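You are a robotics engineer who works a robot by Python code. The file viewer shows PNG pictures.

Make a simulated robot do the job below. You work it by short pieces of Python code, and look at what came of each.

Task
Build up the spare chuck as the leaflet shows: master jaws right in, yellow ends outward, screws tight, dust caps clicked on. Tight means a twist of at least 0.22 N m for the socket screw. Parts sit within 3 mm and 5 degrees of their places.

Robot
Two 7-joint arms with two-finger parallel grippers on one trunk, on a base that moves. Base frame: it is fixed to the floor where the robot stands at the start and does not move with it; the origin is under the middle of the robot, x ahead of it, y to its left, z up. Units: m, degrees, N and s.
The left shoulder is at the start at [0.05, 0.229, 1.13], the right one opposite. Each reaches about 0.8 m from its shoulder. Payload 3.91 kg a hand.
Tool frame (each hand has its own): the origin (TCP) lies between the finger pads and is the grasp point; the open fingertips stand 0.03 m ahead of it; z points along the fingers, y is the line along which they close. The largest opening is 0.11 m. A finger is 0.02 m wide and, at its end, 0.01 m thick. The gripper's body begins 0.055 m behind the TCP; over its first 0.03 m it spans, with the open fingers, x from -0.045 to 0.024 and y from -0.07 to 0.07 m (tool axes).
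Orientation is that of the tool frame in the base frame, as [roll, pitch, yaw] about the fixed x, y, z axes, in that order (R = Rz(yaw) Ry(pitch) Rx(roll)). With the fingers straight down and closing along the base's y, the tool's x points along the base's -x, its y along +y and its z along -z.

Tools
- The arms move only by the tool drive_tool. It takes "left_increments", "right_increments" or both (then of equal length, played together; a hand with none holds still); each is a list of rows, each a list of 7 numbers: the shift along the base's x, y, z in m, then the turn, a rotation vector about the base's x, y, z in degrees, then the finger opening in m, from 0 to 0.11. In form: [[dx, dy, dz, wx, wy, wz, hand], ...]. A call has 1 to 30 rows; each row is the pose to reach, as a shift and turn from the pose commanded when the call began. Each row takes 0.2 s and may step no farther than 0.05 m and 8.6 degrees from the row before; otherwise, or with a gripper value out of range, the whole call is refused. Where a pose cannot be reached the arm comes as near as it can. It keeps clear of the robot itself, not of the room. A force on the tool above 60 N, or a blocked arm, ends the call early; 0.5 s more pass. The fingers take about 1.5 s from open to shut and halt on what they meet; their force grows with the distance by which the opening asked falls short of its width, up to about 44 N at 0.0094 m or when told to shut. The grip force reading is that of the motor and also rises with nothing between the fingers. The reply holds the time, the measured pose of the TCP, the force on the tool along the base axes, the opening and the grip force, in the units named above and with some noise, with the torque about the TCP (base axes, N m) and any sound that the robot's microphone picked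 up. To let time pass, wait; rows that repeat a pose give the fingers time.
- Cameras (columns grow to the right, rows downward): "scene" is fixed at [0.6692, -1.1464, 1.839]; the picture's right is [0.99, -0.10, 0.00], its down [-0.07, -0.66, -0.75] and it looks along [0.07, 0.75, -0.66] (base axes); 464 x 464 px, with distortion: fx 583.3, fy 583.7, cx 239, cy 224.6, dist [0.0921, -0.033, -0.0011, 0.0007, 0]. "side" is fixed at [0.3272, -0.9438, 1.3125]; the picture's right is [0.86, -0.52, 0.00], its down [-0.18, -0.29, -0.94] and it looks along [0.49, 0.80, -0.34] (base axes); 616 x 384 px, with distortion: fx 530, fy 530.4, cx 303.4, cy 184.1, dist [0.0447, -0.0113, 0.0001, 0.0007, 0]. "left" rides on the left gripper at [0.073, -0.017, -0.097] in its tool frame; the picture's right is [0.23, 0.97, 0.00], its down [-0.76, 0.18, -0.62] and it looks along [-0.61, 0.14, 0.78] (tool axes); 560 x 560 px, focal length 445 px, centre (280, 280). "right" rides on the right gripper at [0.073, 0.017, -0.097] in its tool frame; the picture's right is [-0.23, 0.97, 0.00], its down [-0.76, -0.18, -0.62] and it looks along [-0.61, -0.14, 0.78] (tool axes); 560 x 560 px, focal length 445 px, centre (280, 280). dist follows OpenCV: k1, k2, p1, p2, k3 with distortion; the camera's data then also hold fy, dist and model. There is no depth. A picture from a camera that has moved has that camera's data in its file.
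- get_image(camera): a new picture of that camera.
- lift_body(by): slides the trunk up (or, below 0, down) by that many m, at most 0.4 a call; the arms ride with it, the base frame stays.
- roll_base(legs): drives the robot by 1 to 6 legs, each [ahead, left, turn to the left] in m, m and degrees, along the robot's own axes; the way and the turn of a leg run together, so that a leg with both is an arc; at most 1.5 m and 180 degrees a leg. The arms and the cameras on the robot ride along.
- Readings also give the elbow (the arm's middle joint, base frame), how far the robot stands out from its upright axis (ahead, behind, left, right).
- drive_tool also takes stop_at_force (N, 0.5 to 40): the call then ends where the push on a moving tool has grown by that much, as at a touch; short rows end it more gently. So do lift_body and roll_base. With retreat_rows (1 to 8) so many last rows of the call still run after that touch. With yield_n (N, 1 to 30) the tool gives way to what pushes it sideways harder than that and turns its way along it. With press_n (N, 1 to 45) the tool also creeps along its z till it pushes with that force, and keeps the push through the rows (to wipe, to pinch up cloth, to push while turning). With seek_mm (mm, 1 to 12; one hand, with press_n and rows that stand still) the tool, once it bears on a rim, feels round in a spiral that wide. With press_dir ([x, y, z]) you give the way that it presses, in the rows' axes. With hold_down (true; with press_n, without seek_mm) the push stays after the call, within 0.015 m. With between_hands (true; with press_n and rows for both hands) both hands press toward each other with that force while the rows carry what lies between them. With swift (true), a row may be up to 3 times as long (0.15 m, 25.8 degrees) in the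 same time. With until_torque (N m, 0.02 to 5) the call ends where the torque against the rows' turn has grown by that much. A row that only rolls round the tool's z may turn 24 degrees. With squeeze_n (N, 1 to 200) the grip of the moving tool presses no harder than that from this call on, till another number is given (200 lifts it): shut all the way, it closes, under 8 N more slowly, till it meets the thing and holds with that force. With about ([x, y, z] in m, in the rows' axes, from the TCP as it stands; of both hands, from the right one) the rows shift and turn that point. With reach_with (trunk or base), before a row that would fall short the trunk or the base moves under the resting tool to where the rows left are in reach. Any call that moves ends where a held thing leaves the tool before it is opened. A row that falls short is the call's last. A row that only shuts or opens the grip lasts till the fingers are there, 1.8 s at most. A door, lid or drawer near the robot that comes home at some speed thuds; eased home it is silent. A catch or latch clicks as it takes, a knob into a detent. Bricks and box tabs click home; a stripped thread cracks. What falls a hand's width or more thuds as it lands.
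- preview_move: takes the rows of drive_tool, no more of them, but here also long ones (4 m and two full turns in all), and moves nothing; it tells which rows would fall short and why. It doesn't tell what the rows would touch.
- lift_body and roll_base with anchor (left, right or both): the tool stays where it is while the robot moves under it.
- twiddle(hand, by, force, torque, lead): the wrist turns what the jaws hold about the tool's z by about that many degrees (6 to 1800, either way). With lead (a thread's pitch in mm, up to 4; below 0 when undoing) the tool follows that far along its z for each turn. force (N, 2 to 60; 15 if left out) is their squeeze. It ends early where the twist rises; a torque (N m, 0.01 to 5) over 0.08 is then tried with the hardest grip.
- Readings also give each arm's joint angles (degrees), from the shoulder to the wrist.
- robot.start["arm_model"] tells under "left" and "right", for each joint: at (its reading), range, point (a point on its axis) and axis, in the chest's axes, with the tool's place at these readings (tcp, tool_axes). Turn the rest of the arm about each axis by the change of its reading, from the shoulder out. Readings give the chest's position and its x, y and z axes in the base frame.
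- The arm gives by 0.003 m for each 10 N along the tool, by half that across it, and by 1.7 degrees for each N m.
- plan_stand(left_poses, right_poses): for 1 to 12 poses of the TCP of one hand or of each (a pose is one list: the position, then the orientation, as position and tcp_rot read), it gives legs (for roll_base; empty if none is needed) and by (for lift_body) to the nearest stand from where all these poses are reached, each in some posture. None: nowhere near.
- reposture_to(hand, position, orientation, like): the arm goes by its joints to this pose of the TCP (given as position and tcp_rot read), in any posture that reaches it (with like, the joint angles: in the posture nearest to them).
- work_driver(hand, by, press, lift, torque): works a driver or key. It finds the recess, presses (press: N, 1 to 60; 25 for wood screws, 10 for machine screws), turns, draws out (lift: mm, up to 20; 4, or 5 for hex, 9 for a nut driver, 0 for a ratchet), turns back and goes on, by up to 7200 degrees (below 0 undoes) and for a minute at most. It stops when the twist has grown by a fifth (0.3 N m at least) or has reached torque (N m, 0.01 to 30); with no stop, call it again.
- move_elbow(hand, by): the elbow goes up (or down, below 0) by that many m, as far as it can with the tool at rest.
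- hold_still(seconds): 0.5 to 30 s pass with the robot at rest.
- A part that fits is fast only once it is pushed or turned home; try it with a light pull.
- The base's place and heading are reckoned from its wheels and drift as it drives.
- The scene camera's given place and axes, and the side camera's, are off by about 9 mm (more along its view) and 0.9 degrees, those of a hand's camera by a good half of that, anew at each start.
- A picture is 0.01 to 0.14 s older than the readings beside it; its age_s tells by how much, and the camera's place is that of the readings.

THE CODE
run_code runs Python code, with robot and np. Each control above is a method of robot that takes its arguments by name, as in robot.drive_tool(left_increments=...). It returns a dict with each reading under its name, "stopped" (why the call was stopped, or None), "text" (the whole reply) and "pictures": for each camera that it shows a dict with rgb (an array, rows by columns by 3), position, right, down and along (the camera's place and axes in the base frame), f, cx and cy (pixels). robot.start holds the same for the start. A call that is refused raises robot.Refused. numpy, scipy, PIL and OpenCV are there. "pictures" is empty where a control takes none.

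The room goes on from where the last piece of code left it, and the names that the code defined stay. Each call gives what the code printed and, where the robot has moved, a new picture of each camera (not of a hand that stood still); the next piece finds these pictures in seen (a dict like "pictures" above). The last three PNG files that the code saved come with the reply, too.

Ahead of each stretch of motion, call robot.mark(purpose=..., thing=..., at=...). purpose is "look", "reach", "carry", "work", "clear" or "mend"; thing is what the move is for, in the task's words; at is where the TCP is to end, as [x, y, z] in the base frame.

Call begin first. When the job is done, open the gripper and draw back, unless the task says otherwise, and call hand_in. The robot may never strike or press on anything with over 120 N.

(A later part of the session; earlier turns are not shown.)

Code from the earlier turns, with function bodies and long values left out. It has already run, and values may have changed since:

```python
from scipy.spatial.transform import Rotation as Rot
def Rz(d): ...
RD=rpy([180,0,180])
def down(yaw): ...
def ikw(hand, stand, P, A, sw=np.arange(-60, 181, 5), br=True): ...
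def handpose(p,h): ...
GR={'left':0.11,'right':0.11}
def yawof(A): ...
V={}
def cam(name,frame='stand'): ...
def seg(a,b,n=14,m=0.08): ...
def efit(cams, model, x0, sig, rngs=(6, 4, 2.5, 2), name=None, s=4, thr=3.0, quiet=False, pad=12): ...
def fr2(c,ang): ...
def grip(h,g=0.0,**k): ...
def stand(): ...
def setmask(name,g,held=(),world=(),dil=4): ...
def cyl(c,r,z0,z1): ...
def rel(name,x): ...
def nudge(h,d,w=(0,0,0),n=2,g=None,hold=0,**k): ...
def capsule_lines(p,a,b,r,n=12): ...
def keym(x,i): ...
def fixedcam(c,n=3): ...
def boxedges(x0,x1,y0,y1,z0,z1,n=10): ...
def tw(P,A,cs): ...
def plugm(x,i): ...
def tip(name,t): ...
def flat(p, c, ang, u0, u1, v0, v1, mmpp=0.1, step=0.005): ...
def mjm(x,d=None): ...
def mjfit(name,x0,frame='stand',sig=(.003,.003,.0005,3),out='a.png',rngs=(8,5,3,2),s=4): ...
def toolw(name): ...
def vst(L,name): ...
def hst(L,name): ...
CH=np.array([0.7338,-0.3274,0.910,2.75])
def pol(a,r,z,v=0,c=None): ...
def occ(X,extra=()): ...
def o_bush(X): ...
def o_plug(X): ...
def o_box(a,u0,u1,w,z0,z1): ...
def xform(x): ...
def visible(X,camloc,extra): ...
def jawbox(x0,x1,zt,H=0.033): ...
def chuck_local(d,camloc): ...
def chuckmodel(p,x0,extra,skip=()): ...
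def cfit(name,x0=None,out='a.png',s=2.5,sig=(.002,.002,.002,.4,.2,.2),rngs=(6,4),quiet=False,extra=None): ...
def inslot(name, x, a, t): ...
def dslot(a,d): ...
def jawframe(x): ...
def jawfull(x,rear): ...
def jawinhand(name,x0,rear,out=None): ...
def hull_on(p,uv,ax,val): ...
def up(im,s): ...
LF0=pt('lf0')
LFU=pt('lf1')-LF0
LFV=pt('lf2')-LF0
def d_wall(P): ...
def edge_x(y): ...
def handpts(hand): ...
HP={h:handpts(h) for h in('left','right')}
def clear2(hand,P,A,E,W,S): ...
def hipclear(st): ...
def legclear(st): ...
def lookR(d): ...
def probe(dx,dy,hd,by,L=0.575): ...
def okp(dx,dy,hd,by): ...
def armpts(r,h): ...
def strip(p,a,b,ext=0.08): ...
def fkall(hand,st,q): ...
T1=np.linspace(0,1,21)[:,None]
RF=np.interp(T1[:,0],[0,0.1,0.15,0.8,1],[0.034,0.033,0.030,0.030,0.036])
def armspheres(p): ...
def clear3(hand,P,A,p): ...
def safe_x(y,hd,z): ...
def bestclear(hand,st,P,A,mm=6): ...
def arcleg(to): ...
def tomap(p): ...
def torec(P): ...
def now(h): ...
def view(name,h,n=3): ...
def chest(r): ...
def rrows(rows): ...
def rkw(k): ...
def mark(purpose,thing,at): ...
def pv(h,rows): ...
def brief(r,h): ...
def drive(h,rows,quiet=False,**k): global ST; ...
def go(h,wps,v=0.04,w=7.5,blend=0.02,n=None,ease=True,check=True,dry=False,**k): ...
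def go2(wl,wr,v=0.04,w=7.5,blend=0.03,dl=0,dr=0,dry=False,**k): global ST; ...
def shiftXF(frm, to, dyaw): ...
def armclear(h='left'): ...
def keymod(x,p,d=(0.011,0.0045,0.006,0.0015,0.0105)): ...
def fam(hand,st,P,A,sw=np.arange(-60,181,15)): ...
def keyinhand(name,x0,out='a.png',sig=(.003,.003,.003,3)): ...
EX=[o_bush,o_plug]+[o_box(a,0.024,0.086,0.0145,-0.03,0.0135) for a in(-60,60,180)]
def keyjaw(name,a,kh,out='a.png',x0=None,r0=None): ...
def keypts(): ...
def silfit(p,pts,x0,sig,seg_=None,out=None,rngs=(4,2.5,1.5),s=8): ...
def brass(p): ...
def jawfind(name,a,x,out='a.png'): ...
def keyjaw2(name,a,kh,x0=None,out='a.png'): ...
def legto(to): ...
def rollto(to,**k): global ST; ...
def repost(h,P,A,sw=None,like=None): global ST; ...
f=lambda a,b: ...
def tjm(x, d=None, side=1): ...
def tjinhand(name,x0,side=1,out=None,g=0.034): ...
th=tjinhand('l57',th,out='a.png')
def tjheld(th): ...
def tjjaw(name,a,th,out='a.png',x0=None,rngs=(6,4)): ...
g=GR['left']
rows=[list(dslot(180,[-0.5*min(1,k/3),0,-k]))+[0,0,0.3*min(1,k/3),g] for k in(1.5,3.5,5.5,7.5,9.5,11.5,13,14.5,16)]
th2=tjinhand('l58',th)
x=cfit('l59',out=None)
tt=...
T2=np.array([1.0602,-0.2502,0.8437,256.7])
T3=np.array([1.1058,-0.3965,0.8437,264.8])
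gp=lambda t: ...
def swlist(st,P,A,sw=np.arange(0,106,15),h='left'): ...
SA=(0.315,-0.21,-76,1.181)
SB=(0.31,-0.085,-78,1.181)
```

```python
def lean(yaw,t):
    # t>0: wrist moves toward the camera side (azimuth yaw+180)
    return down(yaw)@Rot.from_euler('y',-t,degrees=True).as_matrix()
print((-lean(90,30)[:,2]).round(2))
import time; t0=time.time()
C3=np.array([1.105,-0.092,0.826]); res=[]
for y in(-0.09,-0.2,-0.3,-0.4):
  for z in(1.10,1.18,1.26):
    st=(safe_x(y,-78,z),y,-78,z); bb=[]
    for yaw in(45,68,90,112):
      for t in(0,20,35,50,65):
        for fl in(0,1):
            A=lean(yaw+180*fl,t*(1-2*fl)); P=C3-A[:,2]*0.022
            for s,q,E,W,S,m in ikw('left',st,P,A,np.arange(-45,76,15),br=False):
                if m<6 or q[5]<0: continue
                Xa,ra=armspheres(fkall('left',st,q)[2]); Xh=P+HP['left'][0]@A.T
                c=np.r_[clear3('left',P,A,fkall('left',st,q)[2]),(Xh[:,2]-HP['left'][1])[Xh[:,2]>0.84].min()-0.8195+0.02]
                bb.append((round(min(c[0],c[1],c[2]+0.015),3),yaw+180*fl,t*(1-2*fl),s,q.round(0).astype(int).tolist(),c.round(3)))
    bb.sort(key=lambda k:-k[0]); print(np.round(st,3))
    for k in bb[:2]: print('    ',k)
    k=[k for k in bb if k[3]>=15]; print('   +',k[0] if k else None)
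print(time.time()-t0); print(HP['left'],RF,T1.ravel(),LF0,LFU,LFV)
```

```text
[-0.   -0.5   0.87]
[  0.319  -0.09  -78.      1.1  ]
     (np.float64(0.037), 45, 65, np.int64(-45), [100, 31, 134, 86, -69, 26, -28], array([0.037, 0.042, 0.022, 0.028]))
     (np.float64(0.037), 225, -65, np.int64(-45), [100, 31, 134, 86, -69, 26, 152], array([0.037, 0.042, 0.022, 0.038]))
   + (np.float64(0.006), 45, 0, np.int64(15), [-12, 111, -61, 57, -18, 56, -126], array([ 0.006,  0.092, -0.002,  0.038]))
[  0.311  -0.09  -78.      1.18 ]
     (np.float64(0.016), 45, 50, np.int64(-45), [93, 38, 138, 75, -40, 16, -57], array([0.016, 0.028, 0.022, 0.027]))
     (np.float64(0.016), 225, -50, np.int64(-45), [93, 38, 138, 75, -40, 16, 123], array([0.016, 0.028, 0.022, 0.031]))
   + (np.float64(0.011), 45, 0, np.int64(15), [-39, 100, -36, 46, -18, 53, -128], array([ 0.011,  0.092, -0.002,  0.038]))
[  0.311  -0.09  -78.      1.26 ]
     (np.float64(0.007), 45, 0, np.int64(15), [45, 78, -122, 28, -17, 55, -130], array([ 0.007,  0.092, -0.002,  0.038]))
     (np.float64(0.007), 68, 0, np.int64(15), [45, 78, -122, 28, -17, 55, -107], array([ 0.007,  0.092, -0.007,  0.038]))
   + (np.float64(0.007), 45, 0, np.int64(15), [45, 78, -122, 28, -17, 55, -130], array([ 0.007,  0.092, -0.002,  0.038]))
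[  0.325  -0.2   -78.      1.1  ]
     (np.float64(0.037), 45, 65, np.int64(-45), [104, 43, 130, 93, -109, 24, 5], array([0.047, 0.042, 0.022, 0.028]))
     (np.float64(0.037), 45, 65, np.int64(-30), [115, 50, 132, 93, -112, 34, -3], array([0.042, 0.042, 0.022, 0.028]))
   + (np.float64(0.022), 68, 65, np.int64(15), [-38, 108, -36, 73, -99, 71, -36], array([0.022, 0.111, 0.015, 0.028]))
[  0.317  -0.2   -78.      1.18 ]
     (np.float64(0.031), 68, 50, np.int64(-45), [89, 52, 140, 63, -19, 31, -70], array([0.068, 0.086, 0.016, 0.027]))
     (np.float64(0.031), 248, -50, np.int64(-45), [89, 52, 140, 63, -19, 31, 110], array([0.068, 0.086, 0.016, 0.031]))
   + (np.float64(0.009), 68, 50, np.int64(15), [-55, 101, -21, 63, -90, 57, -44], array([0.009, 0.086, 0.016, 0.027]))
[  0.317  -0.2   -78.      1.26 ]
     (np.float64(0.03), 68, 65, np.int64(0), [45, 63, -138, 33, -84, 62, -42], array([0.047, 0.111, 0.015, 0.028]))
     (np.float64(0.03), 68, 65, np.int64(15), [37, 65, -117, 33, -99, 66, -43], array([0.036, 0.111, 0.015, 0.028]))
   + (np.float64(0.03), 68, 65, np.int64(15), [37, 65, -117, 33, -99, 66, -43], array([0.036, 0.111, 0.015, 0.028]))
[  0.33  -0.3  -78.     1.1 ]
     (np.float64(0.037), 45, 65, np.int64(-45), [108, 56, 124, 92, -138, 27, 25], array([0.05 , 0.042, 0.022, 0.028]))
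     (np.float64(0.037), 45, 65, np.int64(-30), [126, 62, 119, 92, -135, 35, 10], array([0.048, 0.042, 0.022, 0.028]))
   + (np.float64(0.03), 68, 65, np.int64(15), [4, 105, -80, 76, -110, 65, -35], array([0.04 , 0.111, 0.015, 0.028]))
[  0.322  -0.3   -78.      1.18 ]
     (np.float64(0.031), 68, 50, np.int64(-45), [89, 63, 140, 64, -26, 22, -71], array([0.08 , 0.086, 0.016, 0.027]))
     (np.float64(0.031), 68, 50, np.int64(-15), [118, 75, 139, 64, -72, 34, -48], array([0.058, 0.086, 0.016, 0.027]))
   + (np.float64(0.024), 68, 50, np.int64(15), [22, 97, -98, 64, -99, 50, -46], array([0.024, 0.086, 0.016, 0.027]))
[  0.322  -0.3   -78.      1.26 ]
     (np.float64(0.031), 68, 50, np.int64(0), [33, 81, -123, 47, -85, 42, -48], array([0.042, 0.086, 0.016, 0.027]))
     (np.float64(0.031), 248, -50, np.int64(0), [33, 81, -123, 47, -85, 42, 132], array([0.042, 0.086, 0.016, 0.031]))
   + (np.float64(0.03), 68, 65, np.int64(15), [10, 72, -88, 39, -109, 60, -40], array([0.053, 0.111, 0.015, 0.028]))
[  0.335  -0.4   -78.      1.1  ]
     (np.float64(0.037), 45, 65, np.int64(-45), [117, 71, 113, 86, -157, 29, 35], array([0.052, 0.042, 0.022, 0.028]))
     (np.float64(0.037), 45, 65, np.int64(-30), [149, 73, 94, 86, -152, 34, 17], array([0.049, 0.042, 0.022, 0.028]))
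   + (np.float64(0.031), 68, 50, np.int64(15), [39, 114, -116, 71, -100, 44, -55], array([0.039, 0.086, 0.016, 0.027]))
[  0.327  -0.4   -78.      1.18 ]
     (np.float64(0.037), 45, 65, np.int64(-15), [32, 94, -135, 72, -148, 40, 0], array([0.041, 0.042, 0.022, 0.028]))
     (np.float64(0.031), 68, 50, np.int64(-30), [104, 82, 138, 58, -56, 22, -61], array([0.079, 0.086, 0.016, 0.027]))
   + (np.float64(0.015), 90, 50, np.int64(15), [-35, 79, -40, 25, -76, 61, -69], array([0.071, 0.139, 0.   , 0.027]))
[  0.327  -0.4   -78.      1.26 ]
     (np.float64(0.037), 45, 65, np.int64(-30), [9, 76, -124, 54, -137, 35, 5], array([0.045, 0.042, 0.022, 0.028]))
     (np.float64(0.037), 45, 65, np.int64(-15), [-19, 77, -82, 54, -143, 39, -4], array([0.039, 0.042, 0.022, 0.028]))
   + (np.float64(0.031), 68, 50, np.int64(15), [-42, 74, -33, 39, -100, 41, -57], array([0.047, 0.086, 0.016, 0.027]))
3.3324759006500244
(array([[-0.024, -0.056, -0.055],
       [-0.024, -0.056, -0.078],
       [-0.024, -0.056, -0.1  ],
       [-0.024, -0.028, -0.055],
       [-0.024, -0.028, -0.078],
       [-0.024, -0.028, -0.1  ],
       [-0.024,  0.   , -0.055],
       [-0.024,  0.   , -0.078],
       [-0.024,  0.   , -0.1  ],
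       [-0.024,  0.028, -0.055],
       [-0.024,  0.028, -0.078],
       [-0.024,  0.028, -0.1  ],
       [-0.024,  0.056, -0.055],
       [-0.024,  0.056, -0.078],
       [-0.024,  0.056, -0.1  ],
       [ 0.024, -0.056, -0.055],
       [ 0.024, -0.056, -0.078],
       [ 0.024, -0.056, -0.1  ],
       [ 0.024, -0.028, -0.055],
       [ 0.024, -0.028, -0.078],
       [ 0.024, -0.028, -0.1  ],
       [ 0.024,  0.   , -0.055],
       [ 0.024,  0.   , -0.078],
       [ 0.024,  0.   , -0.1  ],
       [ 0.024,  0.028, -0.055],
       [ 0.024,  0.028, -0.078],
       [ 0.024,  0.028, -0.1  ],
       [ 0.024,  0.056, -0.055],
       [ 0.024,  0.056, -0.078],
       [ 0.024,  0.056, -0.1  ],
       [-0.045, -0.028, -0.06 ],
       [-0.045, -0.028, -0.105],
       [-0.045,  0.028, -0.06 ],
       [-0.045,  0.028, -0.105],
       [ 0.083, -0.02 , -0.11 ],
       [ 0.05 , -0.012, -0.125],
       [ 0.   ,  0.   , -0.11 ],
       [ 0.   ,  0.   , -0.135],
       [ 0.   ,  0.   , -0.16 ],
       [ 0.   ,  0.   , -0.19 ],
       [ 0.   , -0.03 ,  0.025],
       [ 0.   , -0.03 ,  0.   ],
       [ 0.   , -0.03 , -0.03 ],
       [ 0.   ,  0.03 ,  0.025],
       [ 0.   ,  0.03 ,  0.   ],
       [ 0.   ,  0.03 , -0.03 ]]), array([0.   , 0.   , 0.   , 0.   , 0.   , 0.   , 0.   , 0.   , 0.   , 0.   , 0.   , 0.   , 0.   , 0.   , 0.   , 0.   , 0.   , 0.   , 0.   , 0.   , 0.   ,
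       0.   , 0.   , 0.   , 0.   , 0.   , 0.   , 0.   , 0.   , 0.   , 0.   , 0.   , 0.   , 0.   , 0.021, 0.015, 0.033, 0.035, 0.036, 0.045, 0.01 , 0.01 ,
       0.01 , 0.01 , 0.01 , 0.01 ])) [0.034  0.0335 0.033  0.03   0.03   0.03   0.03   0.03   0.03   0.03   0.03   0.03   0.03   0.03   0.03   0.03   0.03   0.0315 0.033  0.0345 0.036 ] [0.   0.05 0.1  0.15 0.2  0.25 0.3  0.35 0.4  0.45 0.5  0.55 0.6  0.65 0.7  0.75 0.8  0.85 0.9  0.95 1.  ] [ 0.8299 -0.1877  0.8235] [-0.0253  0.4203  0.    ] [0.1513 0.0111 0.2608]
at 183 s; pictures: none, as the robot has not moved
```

```python
def marg(st,P,A,sw=np.arange(30,91,15),h='left'):
    o=[k for k in ikw(h,st,P,A,sw,br=False) if k[1][5]>0]
    if not o: return None
    k=max(o,key=lambda k:k[5]); return (int(k[0]),int(k[5]),int(k[1][3]),int(k[1][6]))
SC={1:(0.9134,-0.3976),2:(0.9584,-0.3993),3:(1.0033,-0.4013),4:(0.9118,-0.4425),5:(0.9567,-0.4444),6:(1.0017,-0.446)}
for hd in(-78,-65,-55):
  for ys in(-0.08,-0.12,-0.16):
    for dx in (0,0.025):
      z=1.181; y=ys-(Rz(hd)@[0.05,0.229,0])[1]; st=(safe_x(y,hd,z)-dx,y,hd,z)
      print(np.round(st[:3],3),'leg %.2f'%legclear(st),'j60',marg(st,pol(60,0.052,0.955),down(242.75)),marg(st,pol(60,0.052,0.955),lean(242.75,20)),'s6',marg(st,[*SC[6],0.885],down(0)),'h180',marg(st,pol(180,0.0735,0.975),down(0)),marg(st,pol(180,0.0735,1.08),down(0)),'h60',marg(st,pol(60,0.0735,0.975),down(30)),marg(st,pol(60,0.0735,1.08),down(30)))
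for st in (SA,(0.315,-0.28,-68,1.181)):
  for t in(0,20):
    print(st,t); A=lean(76.7,t); swlist(st,T2[:3]+Rz(256.7)@[-0.008,0,-0.012]-A[:,2]*0.022,A,sw=[15,30,45,60,75])
    print('j-60',marg(st,pol(-60,0.052,0.955),lean(122.75,t)))
```

```text
[  0.311  -0.079 -78.   ] leg 0.07 j60 (30, 8, 129, 163) (30, 12, 131, 126) s6 (75, 32, 34, -123) h180 (90, 10, 133, -45) (90, 13, 130, -46) h60 (45, 12, 131, -48) (60, 15, 128, -54)
[  0.286  -0.079 -78.   ] leg 0.09 j60 (30, 10, 125, 156) (45, 16, 127, 140) s6 None h180 (90, 12, 131, -51) (90, 15, 128, -52) h60 (45, 16, 127, -54) (60, 19, 124, -58)
[  0.313  -0.119 -78.   ] leg 0.10 j60 (30, 8, 135, 163) (30, 7, 136, 120) s6 (75, 41, 50, -118) h180 (90, 2, 141, -45) (90, 5, 138, -45) h60 (45, 7, 136, -51) (60, 10, 133, -58)
[  0.288  -0.119 -78.   ] leg 0.12 j60 (30, 10, 131, 156) (30, 12, 131, 111) s6 (75, 36, 38, -126) h180 (90, 5, 138, -51) (45, 8, 135, -72) h60 (45, 11, 132, -57) (60, 14, 129, -63)
[  0.315  -0.159 -78.   ] leg 0.13 j60 (30, 3, 140, 162) (30, 4, 139, 113) s6 (75, 42, 61, -116) h180 None None h60 (30, 2, 141, -61) (60, 6, 137, -64)
[  0.29   -0.159 -78.   ] leg 0.15 j60 (30, 7, 136, 154) (30, 9, 134, 104) s6 (75, 41, 51, -122) h180 None (45, 1, 142, -76) h60 (45, 7, 136, -61) (75, 10, 133, -62)
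[  0.3    -0.131 -65.   ] leg 0.12 j60 (30, 5, 127, 158) (45, 15, 128, 143) s6 (60, 18, 20, -133) h180 (75, 11, 132, -49) (75, 14, 129, -54) h60 (90, 15, 128, -46) (60, 18, 125, -57)
[  0.275  -0.131 -65.   ] leg 0.13 j60 (45, 12, 123, 159) (45, 19, 124, 135) s6 None h180 (75, 14, 129, -55) (90, 17, 126, -56) h60 (90, 19, 124, -51) (60, 22, 121, -61)
[  0.302  -0.171 -65.   ] leg 0.15 j60 (30, 7, 132, 158) (30, 11, 132, 114) s6 (75, 40, 42, -123) h180 (75, 4, 139, -49) (75, 7, 136, -55) h60 (45, 10, 133, -55) (60, 13, 130, -61)
[  0.277  -0.171 -65.   ] leg 0.16 j60 (45, 13, 128, 158) (45, 16, 127, 130) s6 (60, 24, 26, -134) h180 (90, 7, 136, -55) (90, 10, 133, -56) h60 (45, 14, 129, -61) (60, 17, 126, -65)
[  0.304  -0.211 -65.   ] leg 0.18 j60 (30, 6, 137, 156) (30, 8, 135, 107) s6 (75, 41, 54, -120) h180 None (90, 0, 143, -51) h60 (30, 6, 137, -66) (60, 9, 134, -67)
[  0.279  -0.211 -65.   ] leg 0.20 j60 (45, 11, 132, 155) (45, 13, 130, 123) s6 (75, 40, 43, -127) h180 (90, 0, 143, -57) (90, 3, 140, -58) h60 (45, 10, 133, -65) (60, 13, 130, -71)
[  0.298  -0.17  -55.   ] leg 0.15 j60 (45, 9, 124, 162) (90, 17, 126, 153) s6 None h180 (75, 13, 130, -52) (75, 15, 128, -57) h60 (90, 17, 126, -49) (60, 20, 123, -59)
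[  0.273  -0.17  -55.   ] leg 0.16 j60 (45, 15, 120, 156) (90, 22, 121, 148) s6 None h180 (75, 16, 127, -58) (75, 18, 125, -63) h60 (90, 22, 121, -54) (75, 24, 119, -58)
[  0.3   -0.21 -55.  ] leg 0.18 j60 (45, 10, 130, 161) (45, 13, 130, 133) s6 (75, 32, 34, -128) h180 (75, 5, 138, -52) (75, 8, 135, -58) h60 (90, 12, 131, -53) (60, 15, 128, -64)
[  0.275  -0.21  -55.   ] leg 0.20 j60 (45, 16, 125, 155) (45, 18, 125, 126) s6 None h180 (75, 8, 135, -59) (75, 11, 132, -64) h60 (90, 17, 126, -57) (60, 20, 123, -68)
[  0.302  -0.25  -55.   ] leg 0.22 j60 (90, 8, 135, 159) (30, 10, 133, 103) s6 (75, 41, 49, -124) h180 None (75, 2, 141, -61) h60 (45, 8, 135, -62) (60, 11, 132, -69)
[  0.277  -0.25  -55.   ] leg 0.23 j60 (90, 13, 130, 154) (45, 16, 127, 120) s6 (75, 34, 36, -132) h180 (75, 2, 141, -60) (90, 5, 138, -61) h60 (45, 13, 130, -68) (60, 16, 127, -73)
(0.315, -0.21, -76, 1.181) 0
     15 [150, 71, 137, 66, -22, 43, -87] m 10 clear [0.027 0.066 0.044] E [ 0.85 -0.19  1.25]
     15 [-30, 109, -43, 66, -22, 43, -87] m 36 clear [0.027 0.066 0.044] E [ 0.85 -0.19  1.25]
     30 [-9, 104, -51, 66, -41, 47, -77] m 43 clear [0.014 0.066 0.044] E [ 0.85 -0.15  1.24]
     45 [26, 100, -73, 66, -58, 54, -70] m 47 clear [-0.     0.066  0.044] E [ 0.85 -0.12  1.21]
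     60 [75, 100, -109, 66, -73, 61, -66] m 38 clear [-0.016  0.066  0.044] E [ 0.84 -0.09  1.18]
     75 [110, 104, -130, 66, -86, 69, -64] m 17 clear [-0.03   0.066  0.044] E [ 0.83 -0.08  1.15]
j-60 (45, 9, 134, 49)
(0.315, -0.21, -76, 1.181) 20
     75 [-43, 82, 22, 67, -104, 80, -50] m 23 clear [0.01  0.107 0.052] E [ 0.85 -0.12  1.14]
     15 [-48, 114, -25, 67, -49, 48, -59] m 18 clear [0.078 0.107 0.052] E [ 0.85 -0.23  1.25]
     30 [-39, 106, -21, 67, -65, 55, -53] m 27 clear [0.059 0.107 0.052] E [ 0.86 -0.19  1.23]
     45 [-25, 98, -22, 67, -79, 64, -50] m 41 clear [0.04  0.107 0.052] E [ 0.86 -0.16  1.21]
     60 [51, 92, -85, 67, -92, 72, -49] m 43 clear [0.022 0.107 0.052] E [ 0.85 -0.13  1.18]
j-60 (45, 23, 120, 34)
(0.315, -0.28, -68, 1.181) 0
     15 [141, 69, 146, 66, -21, 43, -91] m 1 clear [0.03  0.066 0.044] E [ 0.85 -0.2   1.25]
     30 [155, 75, 145, 66, -41, 47, -81] m 2 clear [0.017 0.066 0.044] E [ 0.84 -0.17  1.24]
     75 [-62, 80, 42, 66, -86, 69, -68] m 4 clear [-0.025  0.066  0.044] E [ 0.82 -0.1   1.15]
     15 [-39, 111, -34, 66, -21, 43, -91] m 27 clear [0.03  0.066 0.044] E [ 0.85 -0.2   1.25]
     30 [-25, 105, -35, 66, -41, 47, -81] m 41 clear [0.017 0.066 0.044] E [ 0.84 -0.17  1.24]
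     45 [2, 99, -48, 66, -58, 54, -74] m 48 clear [0.002 0.066 0.044] E [ 0.84 -0.14  1.21]
     60 [66, 96, -100, 66, -73, 61, -70] m 47 clear [-0.013  0.066  0.044] E [ 0.83 -0.11  1.18]
     75 [118, 100, -138, 66, -86, 69, -68] m 9 clear [-0.024  0.066  0.044] E [ 0.82 -0.1   1.15]
j-60 (30, 5, 138, 40)
(0.315, -0.28, -68, 1.181) 20
     75 [-22, 84, 1, 69, -105, 79, -53] m 36 clear [0.018 0.107 0.052] E [ 0.83 -0.13  1.14]
     15 [-52, 117, -20, 69, -50, 47, -61] m 14 clear [0.083 0.107 0.052] E [ 0.85 -0.24  1.25]
     30 [-46, 109, -13, 69, -66, 54, -56] m 20 clear [0.065 0.107 0.052] E [ 0.85 -0.21  1.23]
     45 [-41, 101, -6, 69, -80, 62, -53] m 25 clear [0.046 0.107 0.052] E [ 0.85 -0.17  1.21]
     60 [-43, 92, 9, 69, -93, 71, -52] m 23 clear [0.029 0.107 0.052] E [ 0.84 -0.15  1.18]
j-60 (45, 18, 125, 32)
at 183 s; pictures: none, as the robot has not moved
```

```python
shiftXF(x,CH,CH[3]-x[3])
mark('reach','top jaw',gp(T3))
wp=[(pol(180,0.048,1.005),down(6),0.05),([0.775,-0.345,1.04],down(35),0.052)]
r=go('left',wp,blend=0.03)
r=rollto((0.313,-0.21,-76),anchor='left')
p=view('l60','left'); P,A=handpose(p,'left'); print(P,yawof(A)); armclear()
```

```text
184.9 left pos [ 0.7749 -0.344   1.0398] F [-0.4 -0.8 -0.1] T [-0.01 -0.04  0.01] grip 0.0514 0.0 q [92, 31, -84, 48, -94, 96, -80]
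  cam-tcp [ 0.7739 -0.3447  1.0401] yaw 35.08 z-axis [ 0.0028 -0.0008 -1.    ]
leg [  0.19    0.104 -27.648]
189.9 left pos [ 0.774  -0.3456  1.0402] F [0.7 0.2 0.4] T [-0.01  0.03  0.  ] grip 0.0514 0.0 q [89, 108, -78, 135, -82, 97, -42]
stand [  0.3119  -0.2123 -74.9058   1.183 ]
[ 0.7743 -0.3455  1.0386] 35.610723994563905
clear arm/hand/wall [0.1331 0.2    0.3454]
at 190 s; pictures: scene, right, left, side
```

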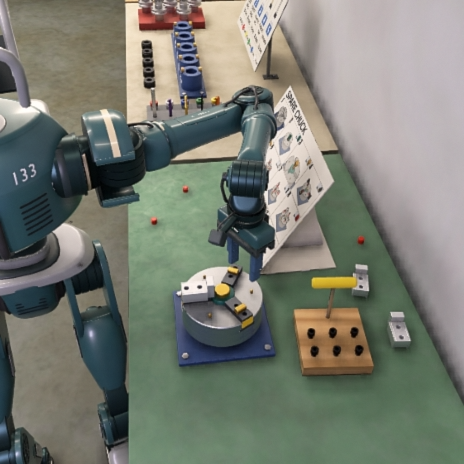

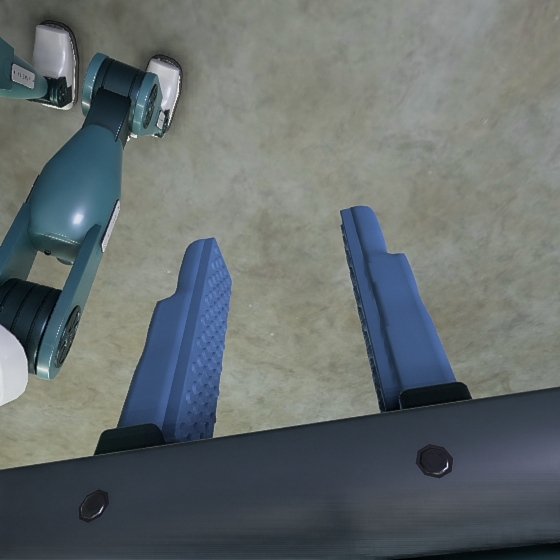

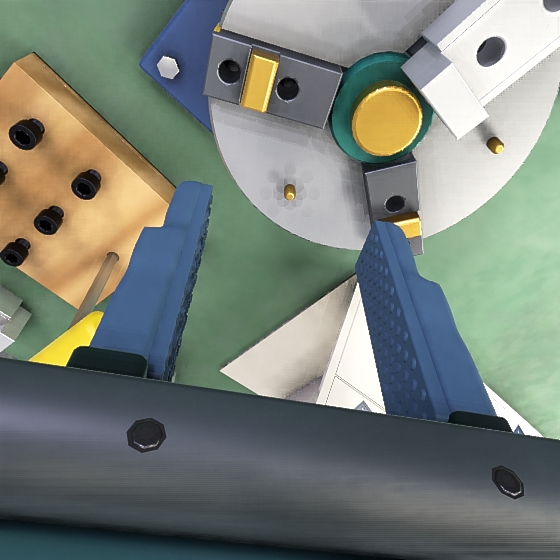

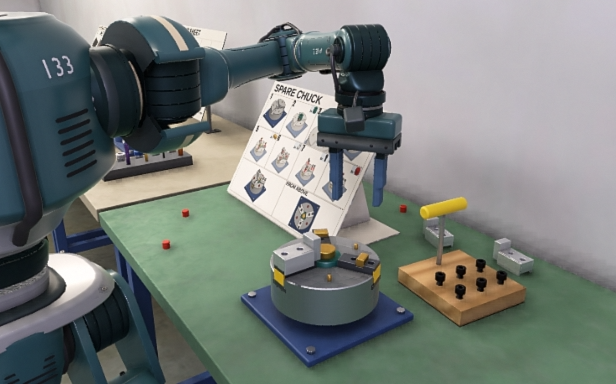

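```python
def addtj(a): EX.extend([o_box(a,0.032,0.0835,0.0175,0.007,0.032),o_box(a,0.017,0.033,0.014,0.011,0.0485)])
addtj(180)
setmask('l60',0.052); x=cfit('l60',rngs=(14,10,6,4),sig=(.006,.006,.002,1.5,.2,.2),out='a.png')
print(x-np.r_[CH[:4],0,0])
shiftXF(x,CH,CH[3]-x[3]); print(np.round(stand(),4))
Ph=gp(T3)+[0,0,0.065]
wp=[([0.93,-0.375,1.04],down(60),0.052),([1.09,-0.39,1.02],down(84),0.052),(Ph,down(84.8),0.05)]
go('left',wp,blend=0.04,dry=True)
```

```text
efit [0.73511, -0.32019, 0.91013, 3.18215, -0.11258, 0.01429] sd [0.00012, 0.00017, 0.00026, 0.12102, 0.12451, 0.15556] n 56 med 0.10 in1 0.98
[ 0.0013  0.0072  0.0001  0.4321 -0.1126  0.0143]
[  0.3115  -0.2163 -75.3379   1.183 ]
NOT MOVED: 13 every row is in reach
at 190 s; pictures: scene, side, a.png
```

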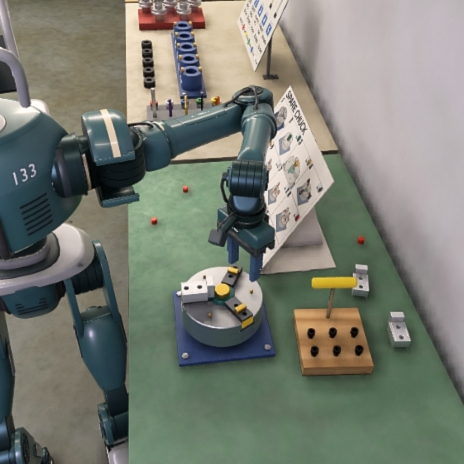

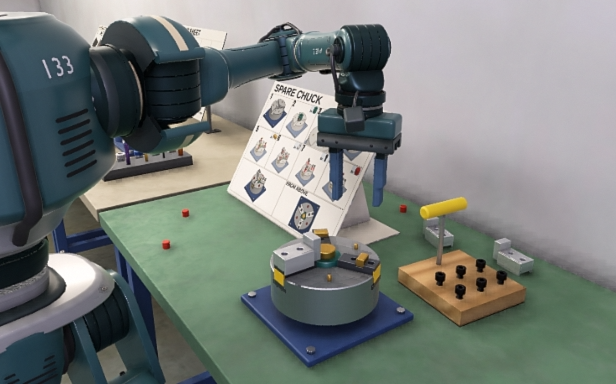

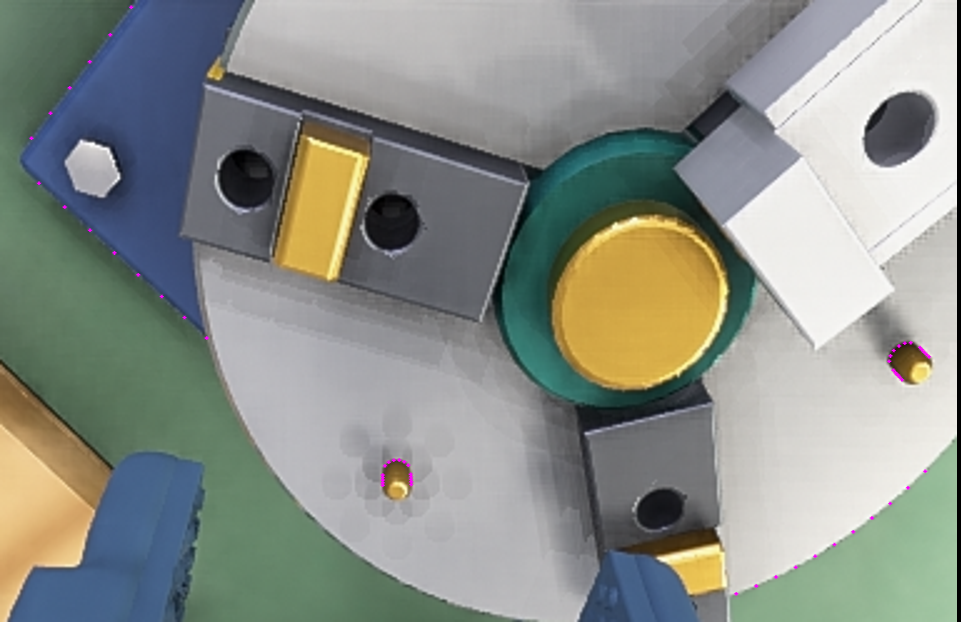

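```python
r=go('left',wp,blend=0.04); armclear()
p=view('l61','left'); P,A=handpose(p,'left'); setmask('l61',0.05,dil=1)
t3=efit([cam('l61')],lambda x,i:tjm(x),T3,(.004,.004,.0015,2),rngs=(12,8,5,3,2),name='a.png',s=4)
```

```text
193.2 left pos [ 1.1078 -0.3881  0.9207] F [-0.1 -0.1 -0.7] T [ 0.01 -0.02 -0.03] grip 0.0498 0.0 q [70, 74, -78, 35, -87, 81, -60]
  cam-tcp [ 1.1083 -0.389   0.9201] yaw 84.67 z-axis [ 0.0032 -0.0006 -1.    ]
clear arm/hand/wall [0.0756 0.2    0.0073]
efit [1.10419, -0.39634, 0.84251, 266.64621] sd [5e-05, 0.00012, 0.00025, 0.12968] n 102 med 0.15 in1 0.94
at 193 s; pictures: scene, left, side, a.png
```

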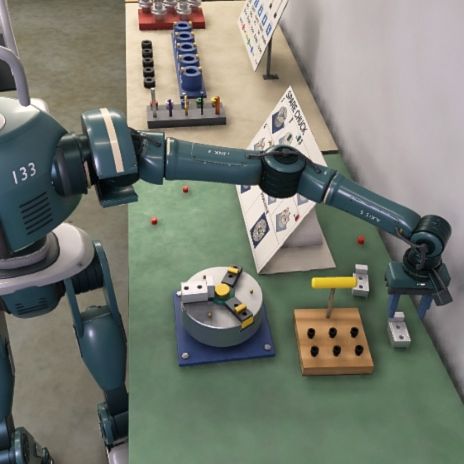

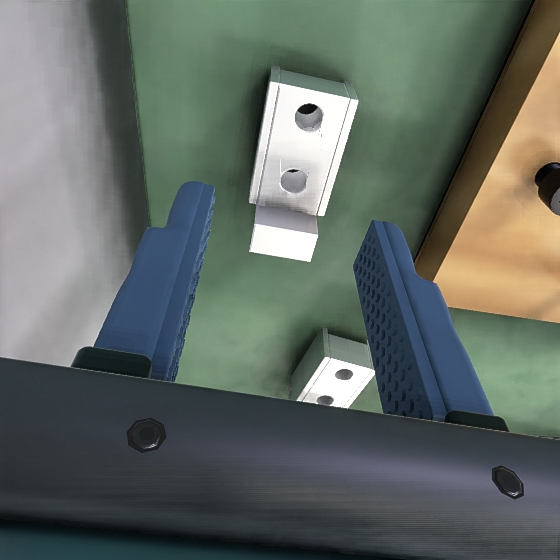

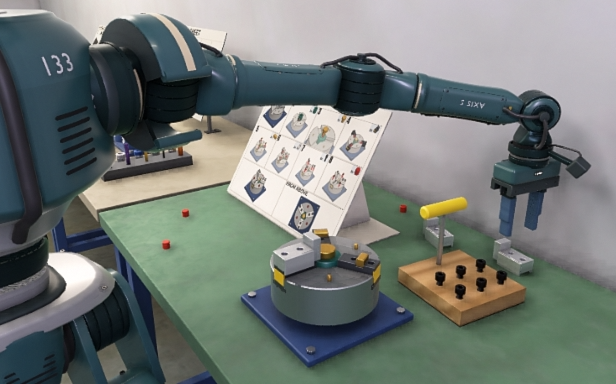

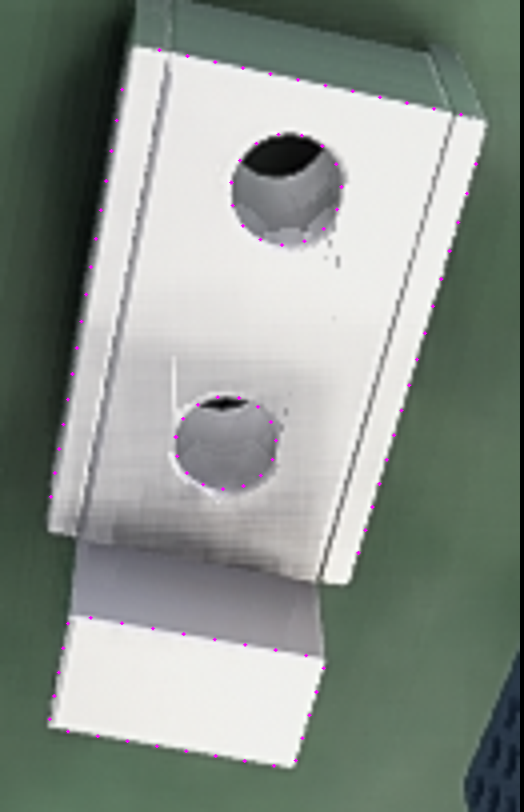

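```python
Pk=fr2(t3[:3],t3[3])(-0.008,0,0.0106); mark('reach','top jaw',Pk)
r=go('left',[(Pk,down(t3[3]-180),0.048)],v=0.025); armclear()
p=view('l62','left'); P,A=handpose(p,'left'); setmask('l62',0.048,dil=1)
t3b=efit([cam('l62')],lambda x,i:tjm(x),t3,(.002,.002,.0015,1.5),rngs=(8,5,3,2))
print('in tool',(A.T@(t3b[:3]-P)*1000).round(2),t3b[3]-180-yawof(A))
```

```text
194.9 left pos [ 1.1038 -0.3871  0.8527] F [ 0.8 -0.3 -0.7] T [-0.02  0.01 -0.01] grip 0.0479 0.0 q [61, 67, -77, 25, -81, 74, -62]
  cam-tcp [ 1.1017 -0.3889  0.851 ] yaw 87.06 z-axis [-0.0078  0.0016 -1.    ]
clear arm/hand/wall [0.0789 0.2014 0.0125]
efit [1.10274, -0.39657, 0.84258, 266.78056] sd [5e-05, 9e-05, 0.00013, 0.10472] n 97 med 0.20 in1 0.87
in tool [ 7.61 -1.54  8.42] -0.28153438802638675
at 195 s; pictures: scene, left, side
```

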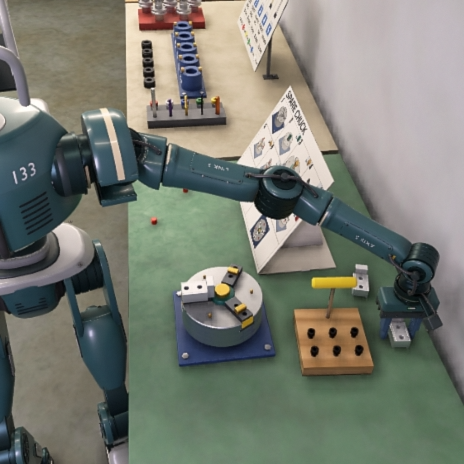

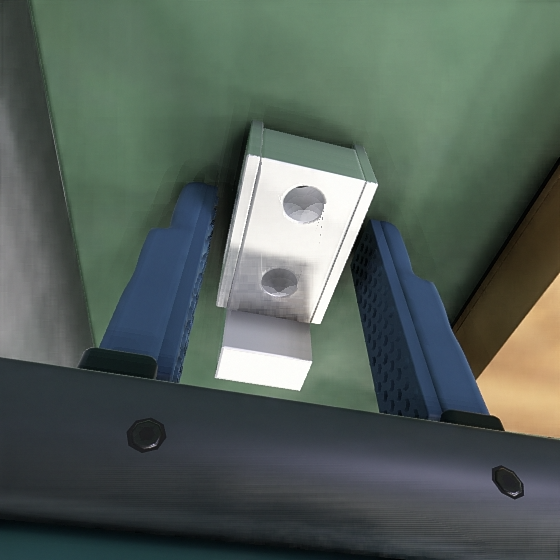

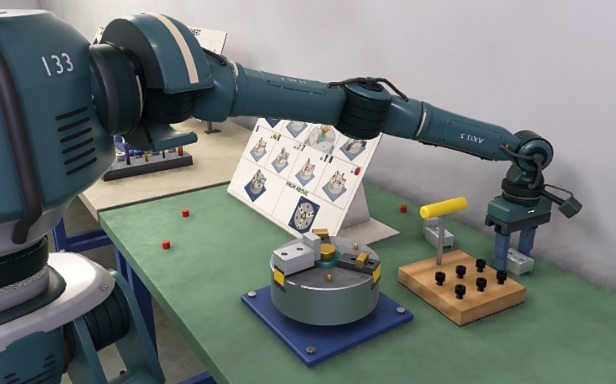

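```python
r=grip('left',0.0,squeeze_n=32)
view('l63','left'); th=tjinhand('l63',[-0.0076,0,-0.0084,180])
Pt=pol(-60,0.060+th[0],0.9565-th[2]); mark('carry','top jaw',Pt-[0,0,0.015])
wp=[([1.10,-0.392,0.96],down(87),None),([1.06,-0.41,1.035],down(90),None),([0.90,-0.41,1.035],down(108),None),(Pt+[0.008,-0.008,0.035],down(122.75),None),(Pt,down(122.75),None)]
r=go('left',wp,blend=0.025); armclear()
view('l64','left'); th=tjinhand('l64',th); d,yw,x=tjjaw('l64',-60,th)
```

```text
195.6 left pos [ 1.1032 -0.3887  0.8536] F [-0.8  0.5  0.1] T [ 0.01  0.03 -0.02] grip 0.0335 28.2 q [61, 67, -78, 25, -81, 74, -62]
efit [-0.00781, 0.00015, -0.00909, 180.08708] sd [9e-05, 6e-05, 0.00014, 0.11653] n 76 med 0.21 in1 0.91
199.2 left pos [ 0.7632 -0.3666  0.9653] F [-0.6  0.   0.2] T [ 0.01 -0.    0.  ] grip 0.0332 27.7 q [80, 104, -88, 135, -94, 83, 49]
  cam-tcp [ 0.7622 -0.3682  0.9651] yaw 122.47 z-axis [ 0.004  -0.0008 -1.    ]
clear arm/hand/wall [0.1285 0.1814 0.3322]
efit [-0.008, 0.00011, -0.00876, 179.79525] sd [0.0001, 6e-05, 0.00016, 0.12672] n 74 med 0.26 in1 0.86
efit [0.73318, -0.32821, 0.91051, 2.92154, 0.49432, 0.66485] sd [6e-05, 8e-05, 0.00024, 0.07025, 0.07827, 0.05369] n 88 med 0.21 in1 0.94
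top jaw middle in slot frame (r,v,z) [56.73  2.21 46.69] yaw -0.66 tilt [0.94 0.46]
at 199 s; pictures: scene, left, side, a.png
```

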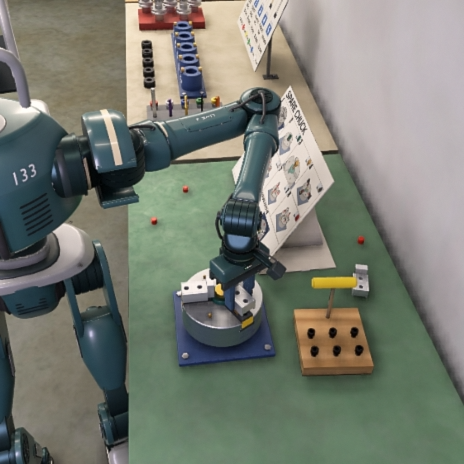

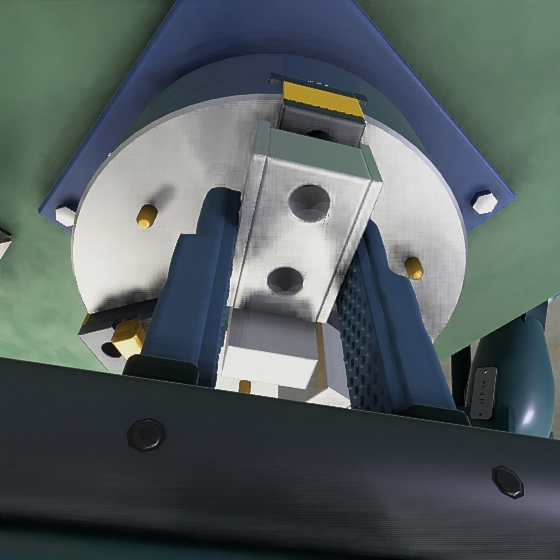

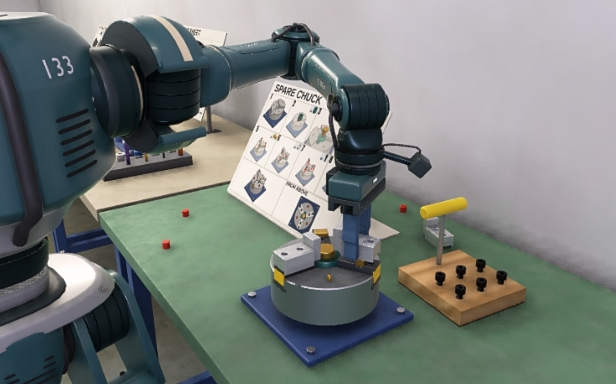

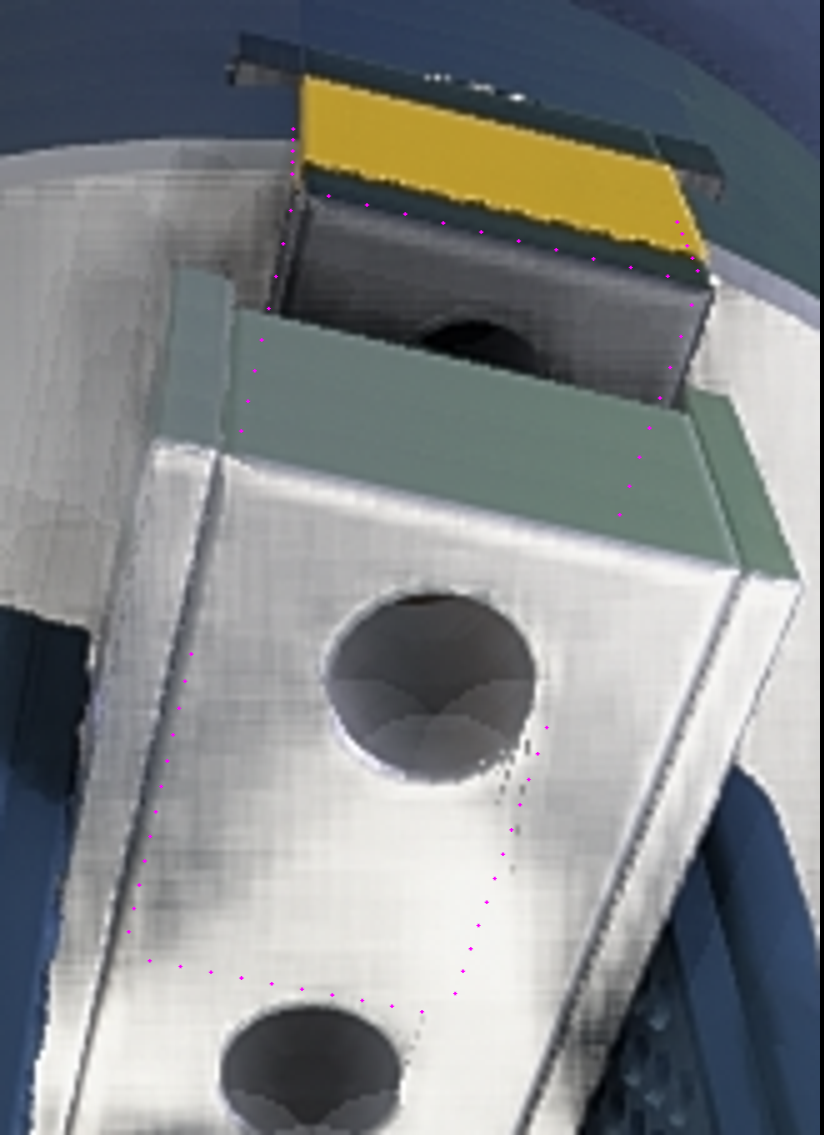

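```python
def yelm(x,d):
    # x: centre of master's outer top edge, az outward
    w,z0,z1=d; f=fr2(x[:3],x[3]); return [seg(f(0,-w,z0),f(0,w,z0),12),seg(f(0,-w,z1),f(0,w,z1),12)]+[seg(f(0,g*w,z0),f(0,g*w,z1),6) for g in(-1,1)]
def yimg(p):
    q=dict(p); a=p['rgb'].astype(float); y=np.clip((np.minimum(a[...,0],a[...,1]*1.2)-a[...,2])*1.2,0,255).astype(np.uint8); q['rgb']=np.dstack([y]*3); q.pop('_f',None); q.pop('mask',None); return q
q=yimg(toolw('l58'))
th1=[-0.00931,0.00026,-0.00941,180.09]
f=fr2(th1[:3],th1[3]); e=f(0.0236,0,-0.02)
yy=efit([q],lambda x,i:yelm(np.r_[e[0],x[0],e[2],x[1]],x[2:]),[e[1],180,0.0125,-0.005,-0.022],[.001,1,.001,.004,.004],rngs=(8,5,3,2),name='b.png',s=6)
print('yellow v rel top jaw',(yy[0]-e[1])*1000); YD=yy[2:]
def yelfit(name,th,d,out=None):
    q=yimg(toolw(name)); f=fr2(th[:3],th[3]); e=f(0.0236+(59.3-d[0])/1000,-d[1]/1000,-0.02-(d[2]-31.45)/1000)
    y=efit([q],lambda x,i:yelm(x,YD),np.r_[e,180],[.002,.002,.0005,1],rngs=(8,5,3,2),name=out,s=6,quiet=True)
    o=Rz(th[3]).T@(f(0.0236,0,-0.02)-y[:3])*1000; print('top jaw - master (u,v,z)',o.round(2),'yaw %.2f'%(th[3]-y[3])); return o
yelfit('l57',th1,[60.18,-0.13,44.7]); o=yelfit('l64',th,d,out='a.png')
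x=cfit('l64',sig=(.002,.002,.002,.4,.08,.08),out='c.png'); print(inslot('l64',x,-60,RD.T@th[:3]))
```

```text
efit [0.00081, 179.95068, 0.01373, -0.00695, -0.02833] sd [8e-05, 0.33228, 9e-05, 0.00018, 0.00023] n 36 med 0.06 in1 1.00
yellow v rel top jaw 0.5854862903481887
top jaw - master (u,v,z) [ 1.12  0.76 13.27] yaw -0.17
top jaw - master (u,v,z) [-1.91  3.71 15.06] yaw -0.68
efit [0.73171, -0.32796, 0.911, 2.76609, 0.13588, -0.14127] sd [4e-05, 4e-05, 0.00017, 0.067, 0.05861, 0.04665] n 133 med 0.14 in1 0.98
(array([58.33,  3.85, 45.44]), np.float64(-0.3), array([ 0.2 , -0.02]))
at 199 s; pictures: b.png, a.png, c.png
```

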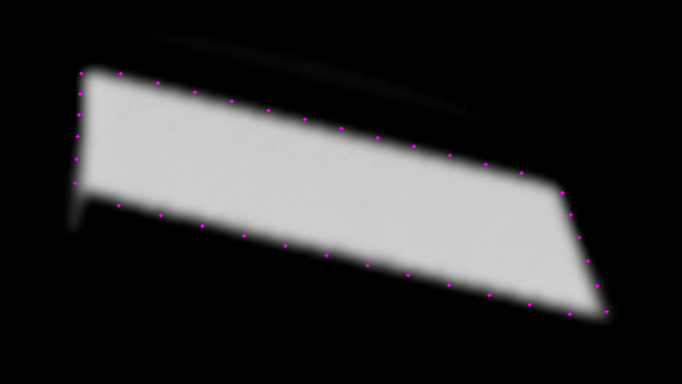

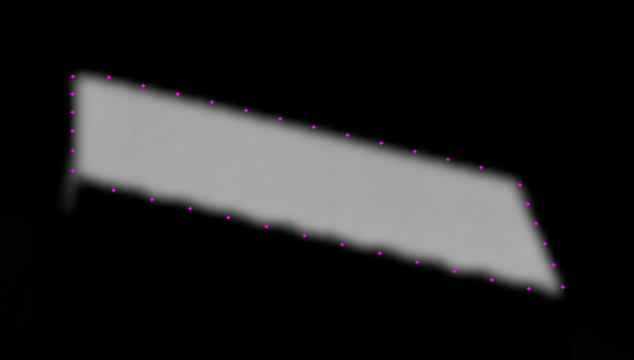

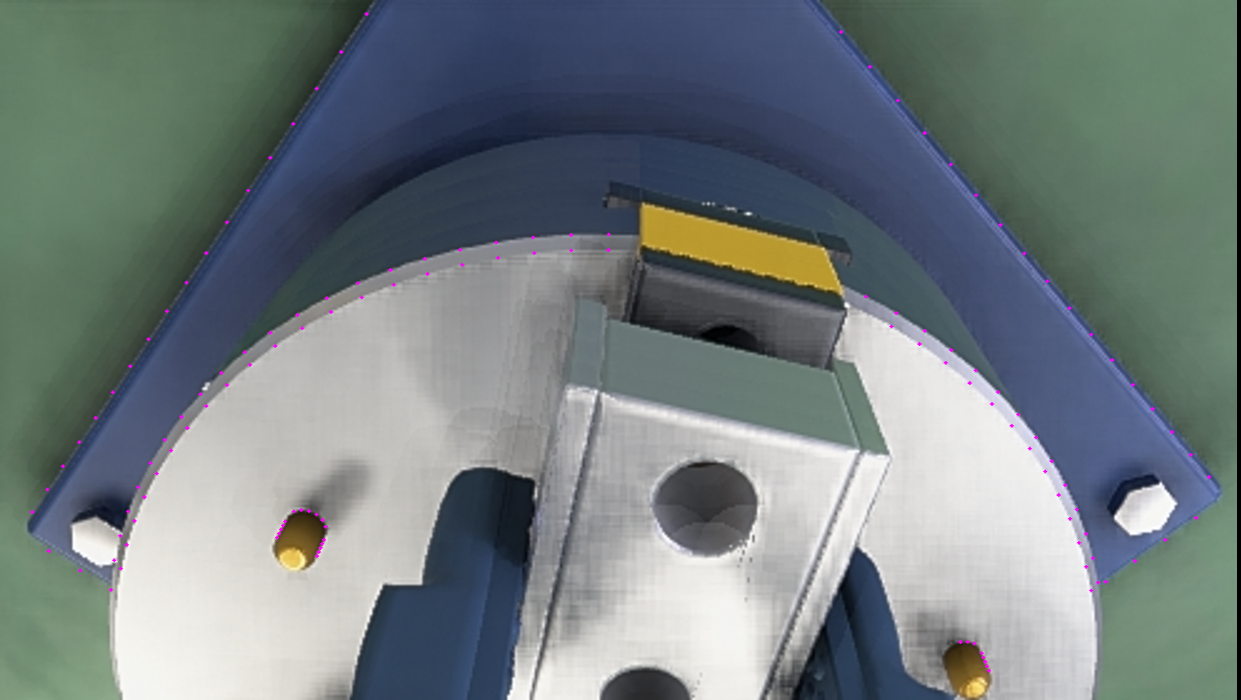

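```python
def tjjaw(name,a,th,out='a.png',x0=None,rngs=(8,6,4),held=None):
    setmask(name,0.034,tjheld(th) if held is None else held,dil=3); x=cfit(name,x0,out=None,rngs=rngs,sig=(.003,.003,.002,.4,.08,.08),quiet=True); x=cfit(name,x,out=out,rngs=(4,),sig=(.002,.002,.002,.4,.12,.12))
    P,A=handpose(V[name],V[name]['hand']); K=P+A@RD.T@np.array(th[:3]); R,c=xform(x); F=R@Rz(a)
    d=F.T@(K-c)*1000; B=F.T@A; yw=(yawof(B)+th[3]+180)%360-180
    print('top jaw middle in slot frame (r,v,z)',d.round(2),'yaw %.2f'%yw,'tilt',np.degrees(B[:2,2]).round(2))
    return d,yw,x
r=nudge('left',dslot(-60,[1.3,-3.6,-3.0]),w=(0,0,0.4),n=3)
view('l65','left'); th=tjinhand('l65',th); d,yw,x=tjjaw('l65',-60,th); o=yelfit('l65',th,d)
```

```text
200.2 left pos [ 0.7602 -0.3729  0.9622] F [ 0.   0.8 -1.5] T [ 0.    0.   -0.01] grip 0.0332 27.7 q [80, 103, -88, 135, -94, 83, 50]
efit [-0.00795, 0.00012, -0.00881, 179.74257] sd [0.0001, 6e-05, 0.00017, 0.12659] n 76 med 0.31 in1 0.89
efit [0.7319, -0.32689, 0.91088, 2.82156, 0.21594, -0.12026] sd [4e-05, 5e-05, 0.00017, 0.07113, 0.05767, 0.05207] n 126 med 0.15 in1 0.99
top jaw middle in slot frame (r,v,z) [60.45 -0.69 42.52] yaw -0.20 tilt [ 0.37 -0.14]
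top jaw - master (u,v,z) [ 0.22 -0.73 11.25] yaw -0.05
at 200 s; pictures: scene, left, side, a.png
```

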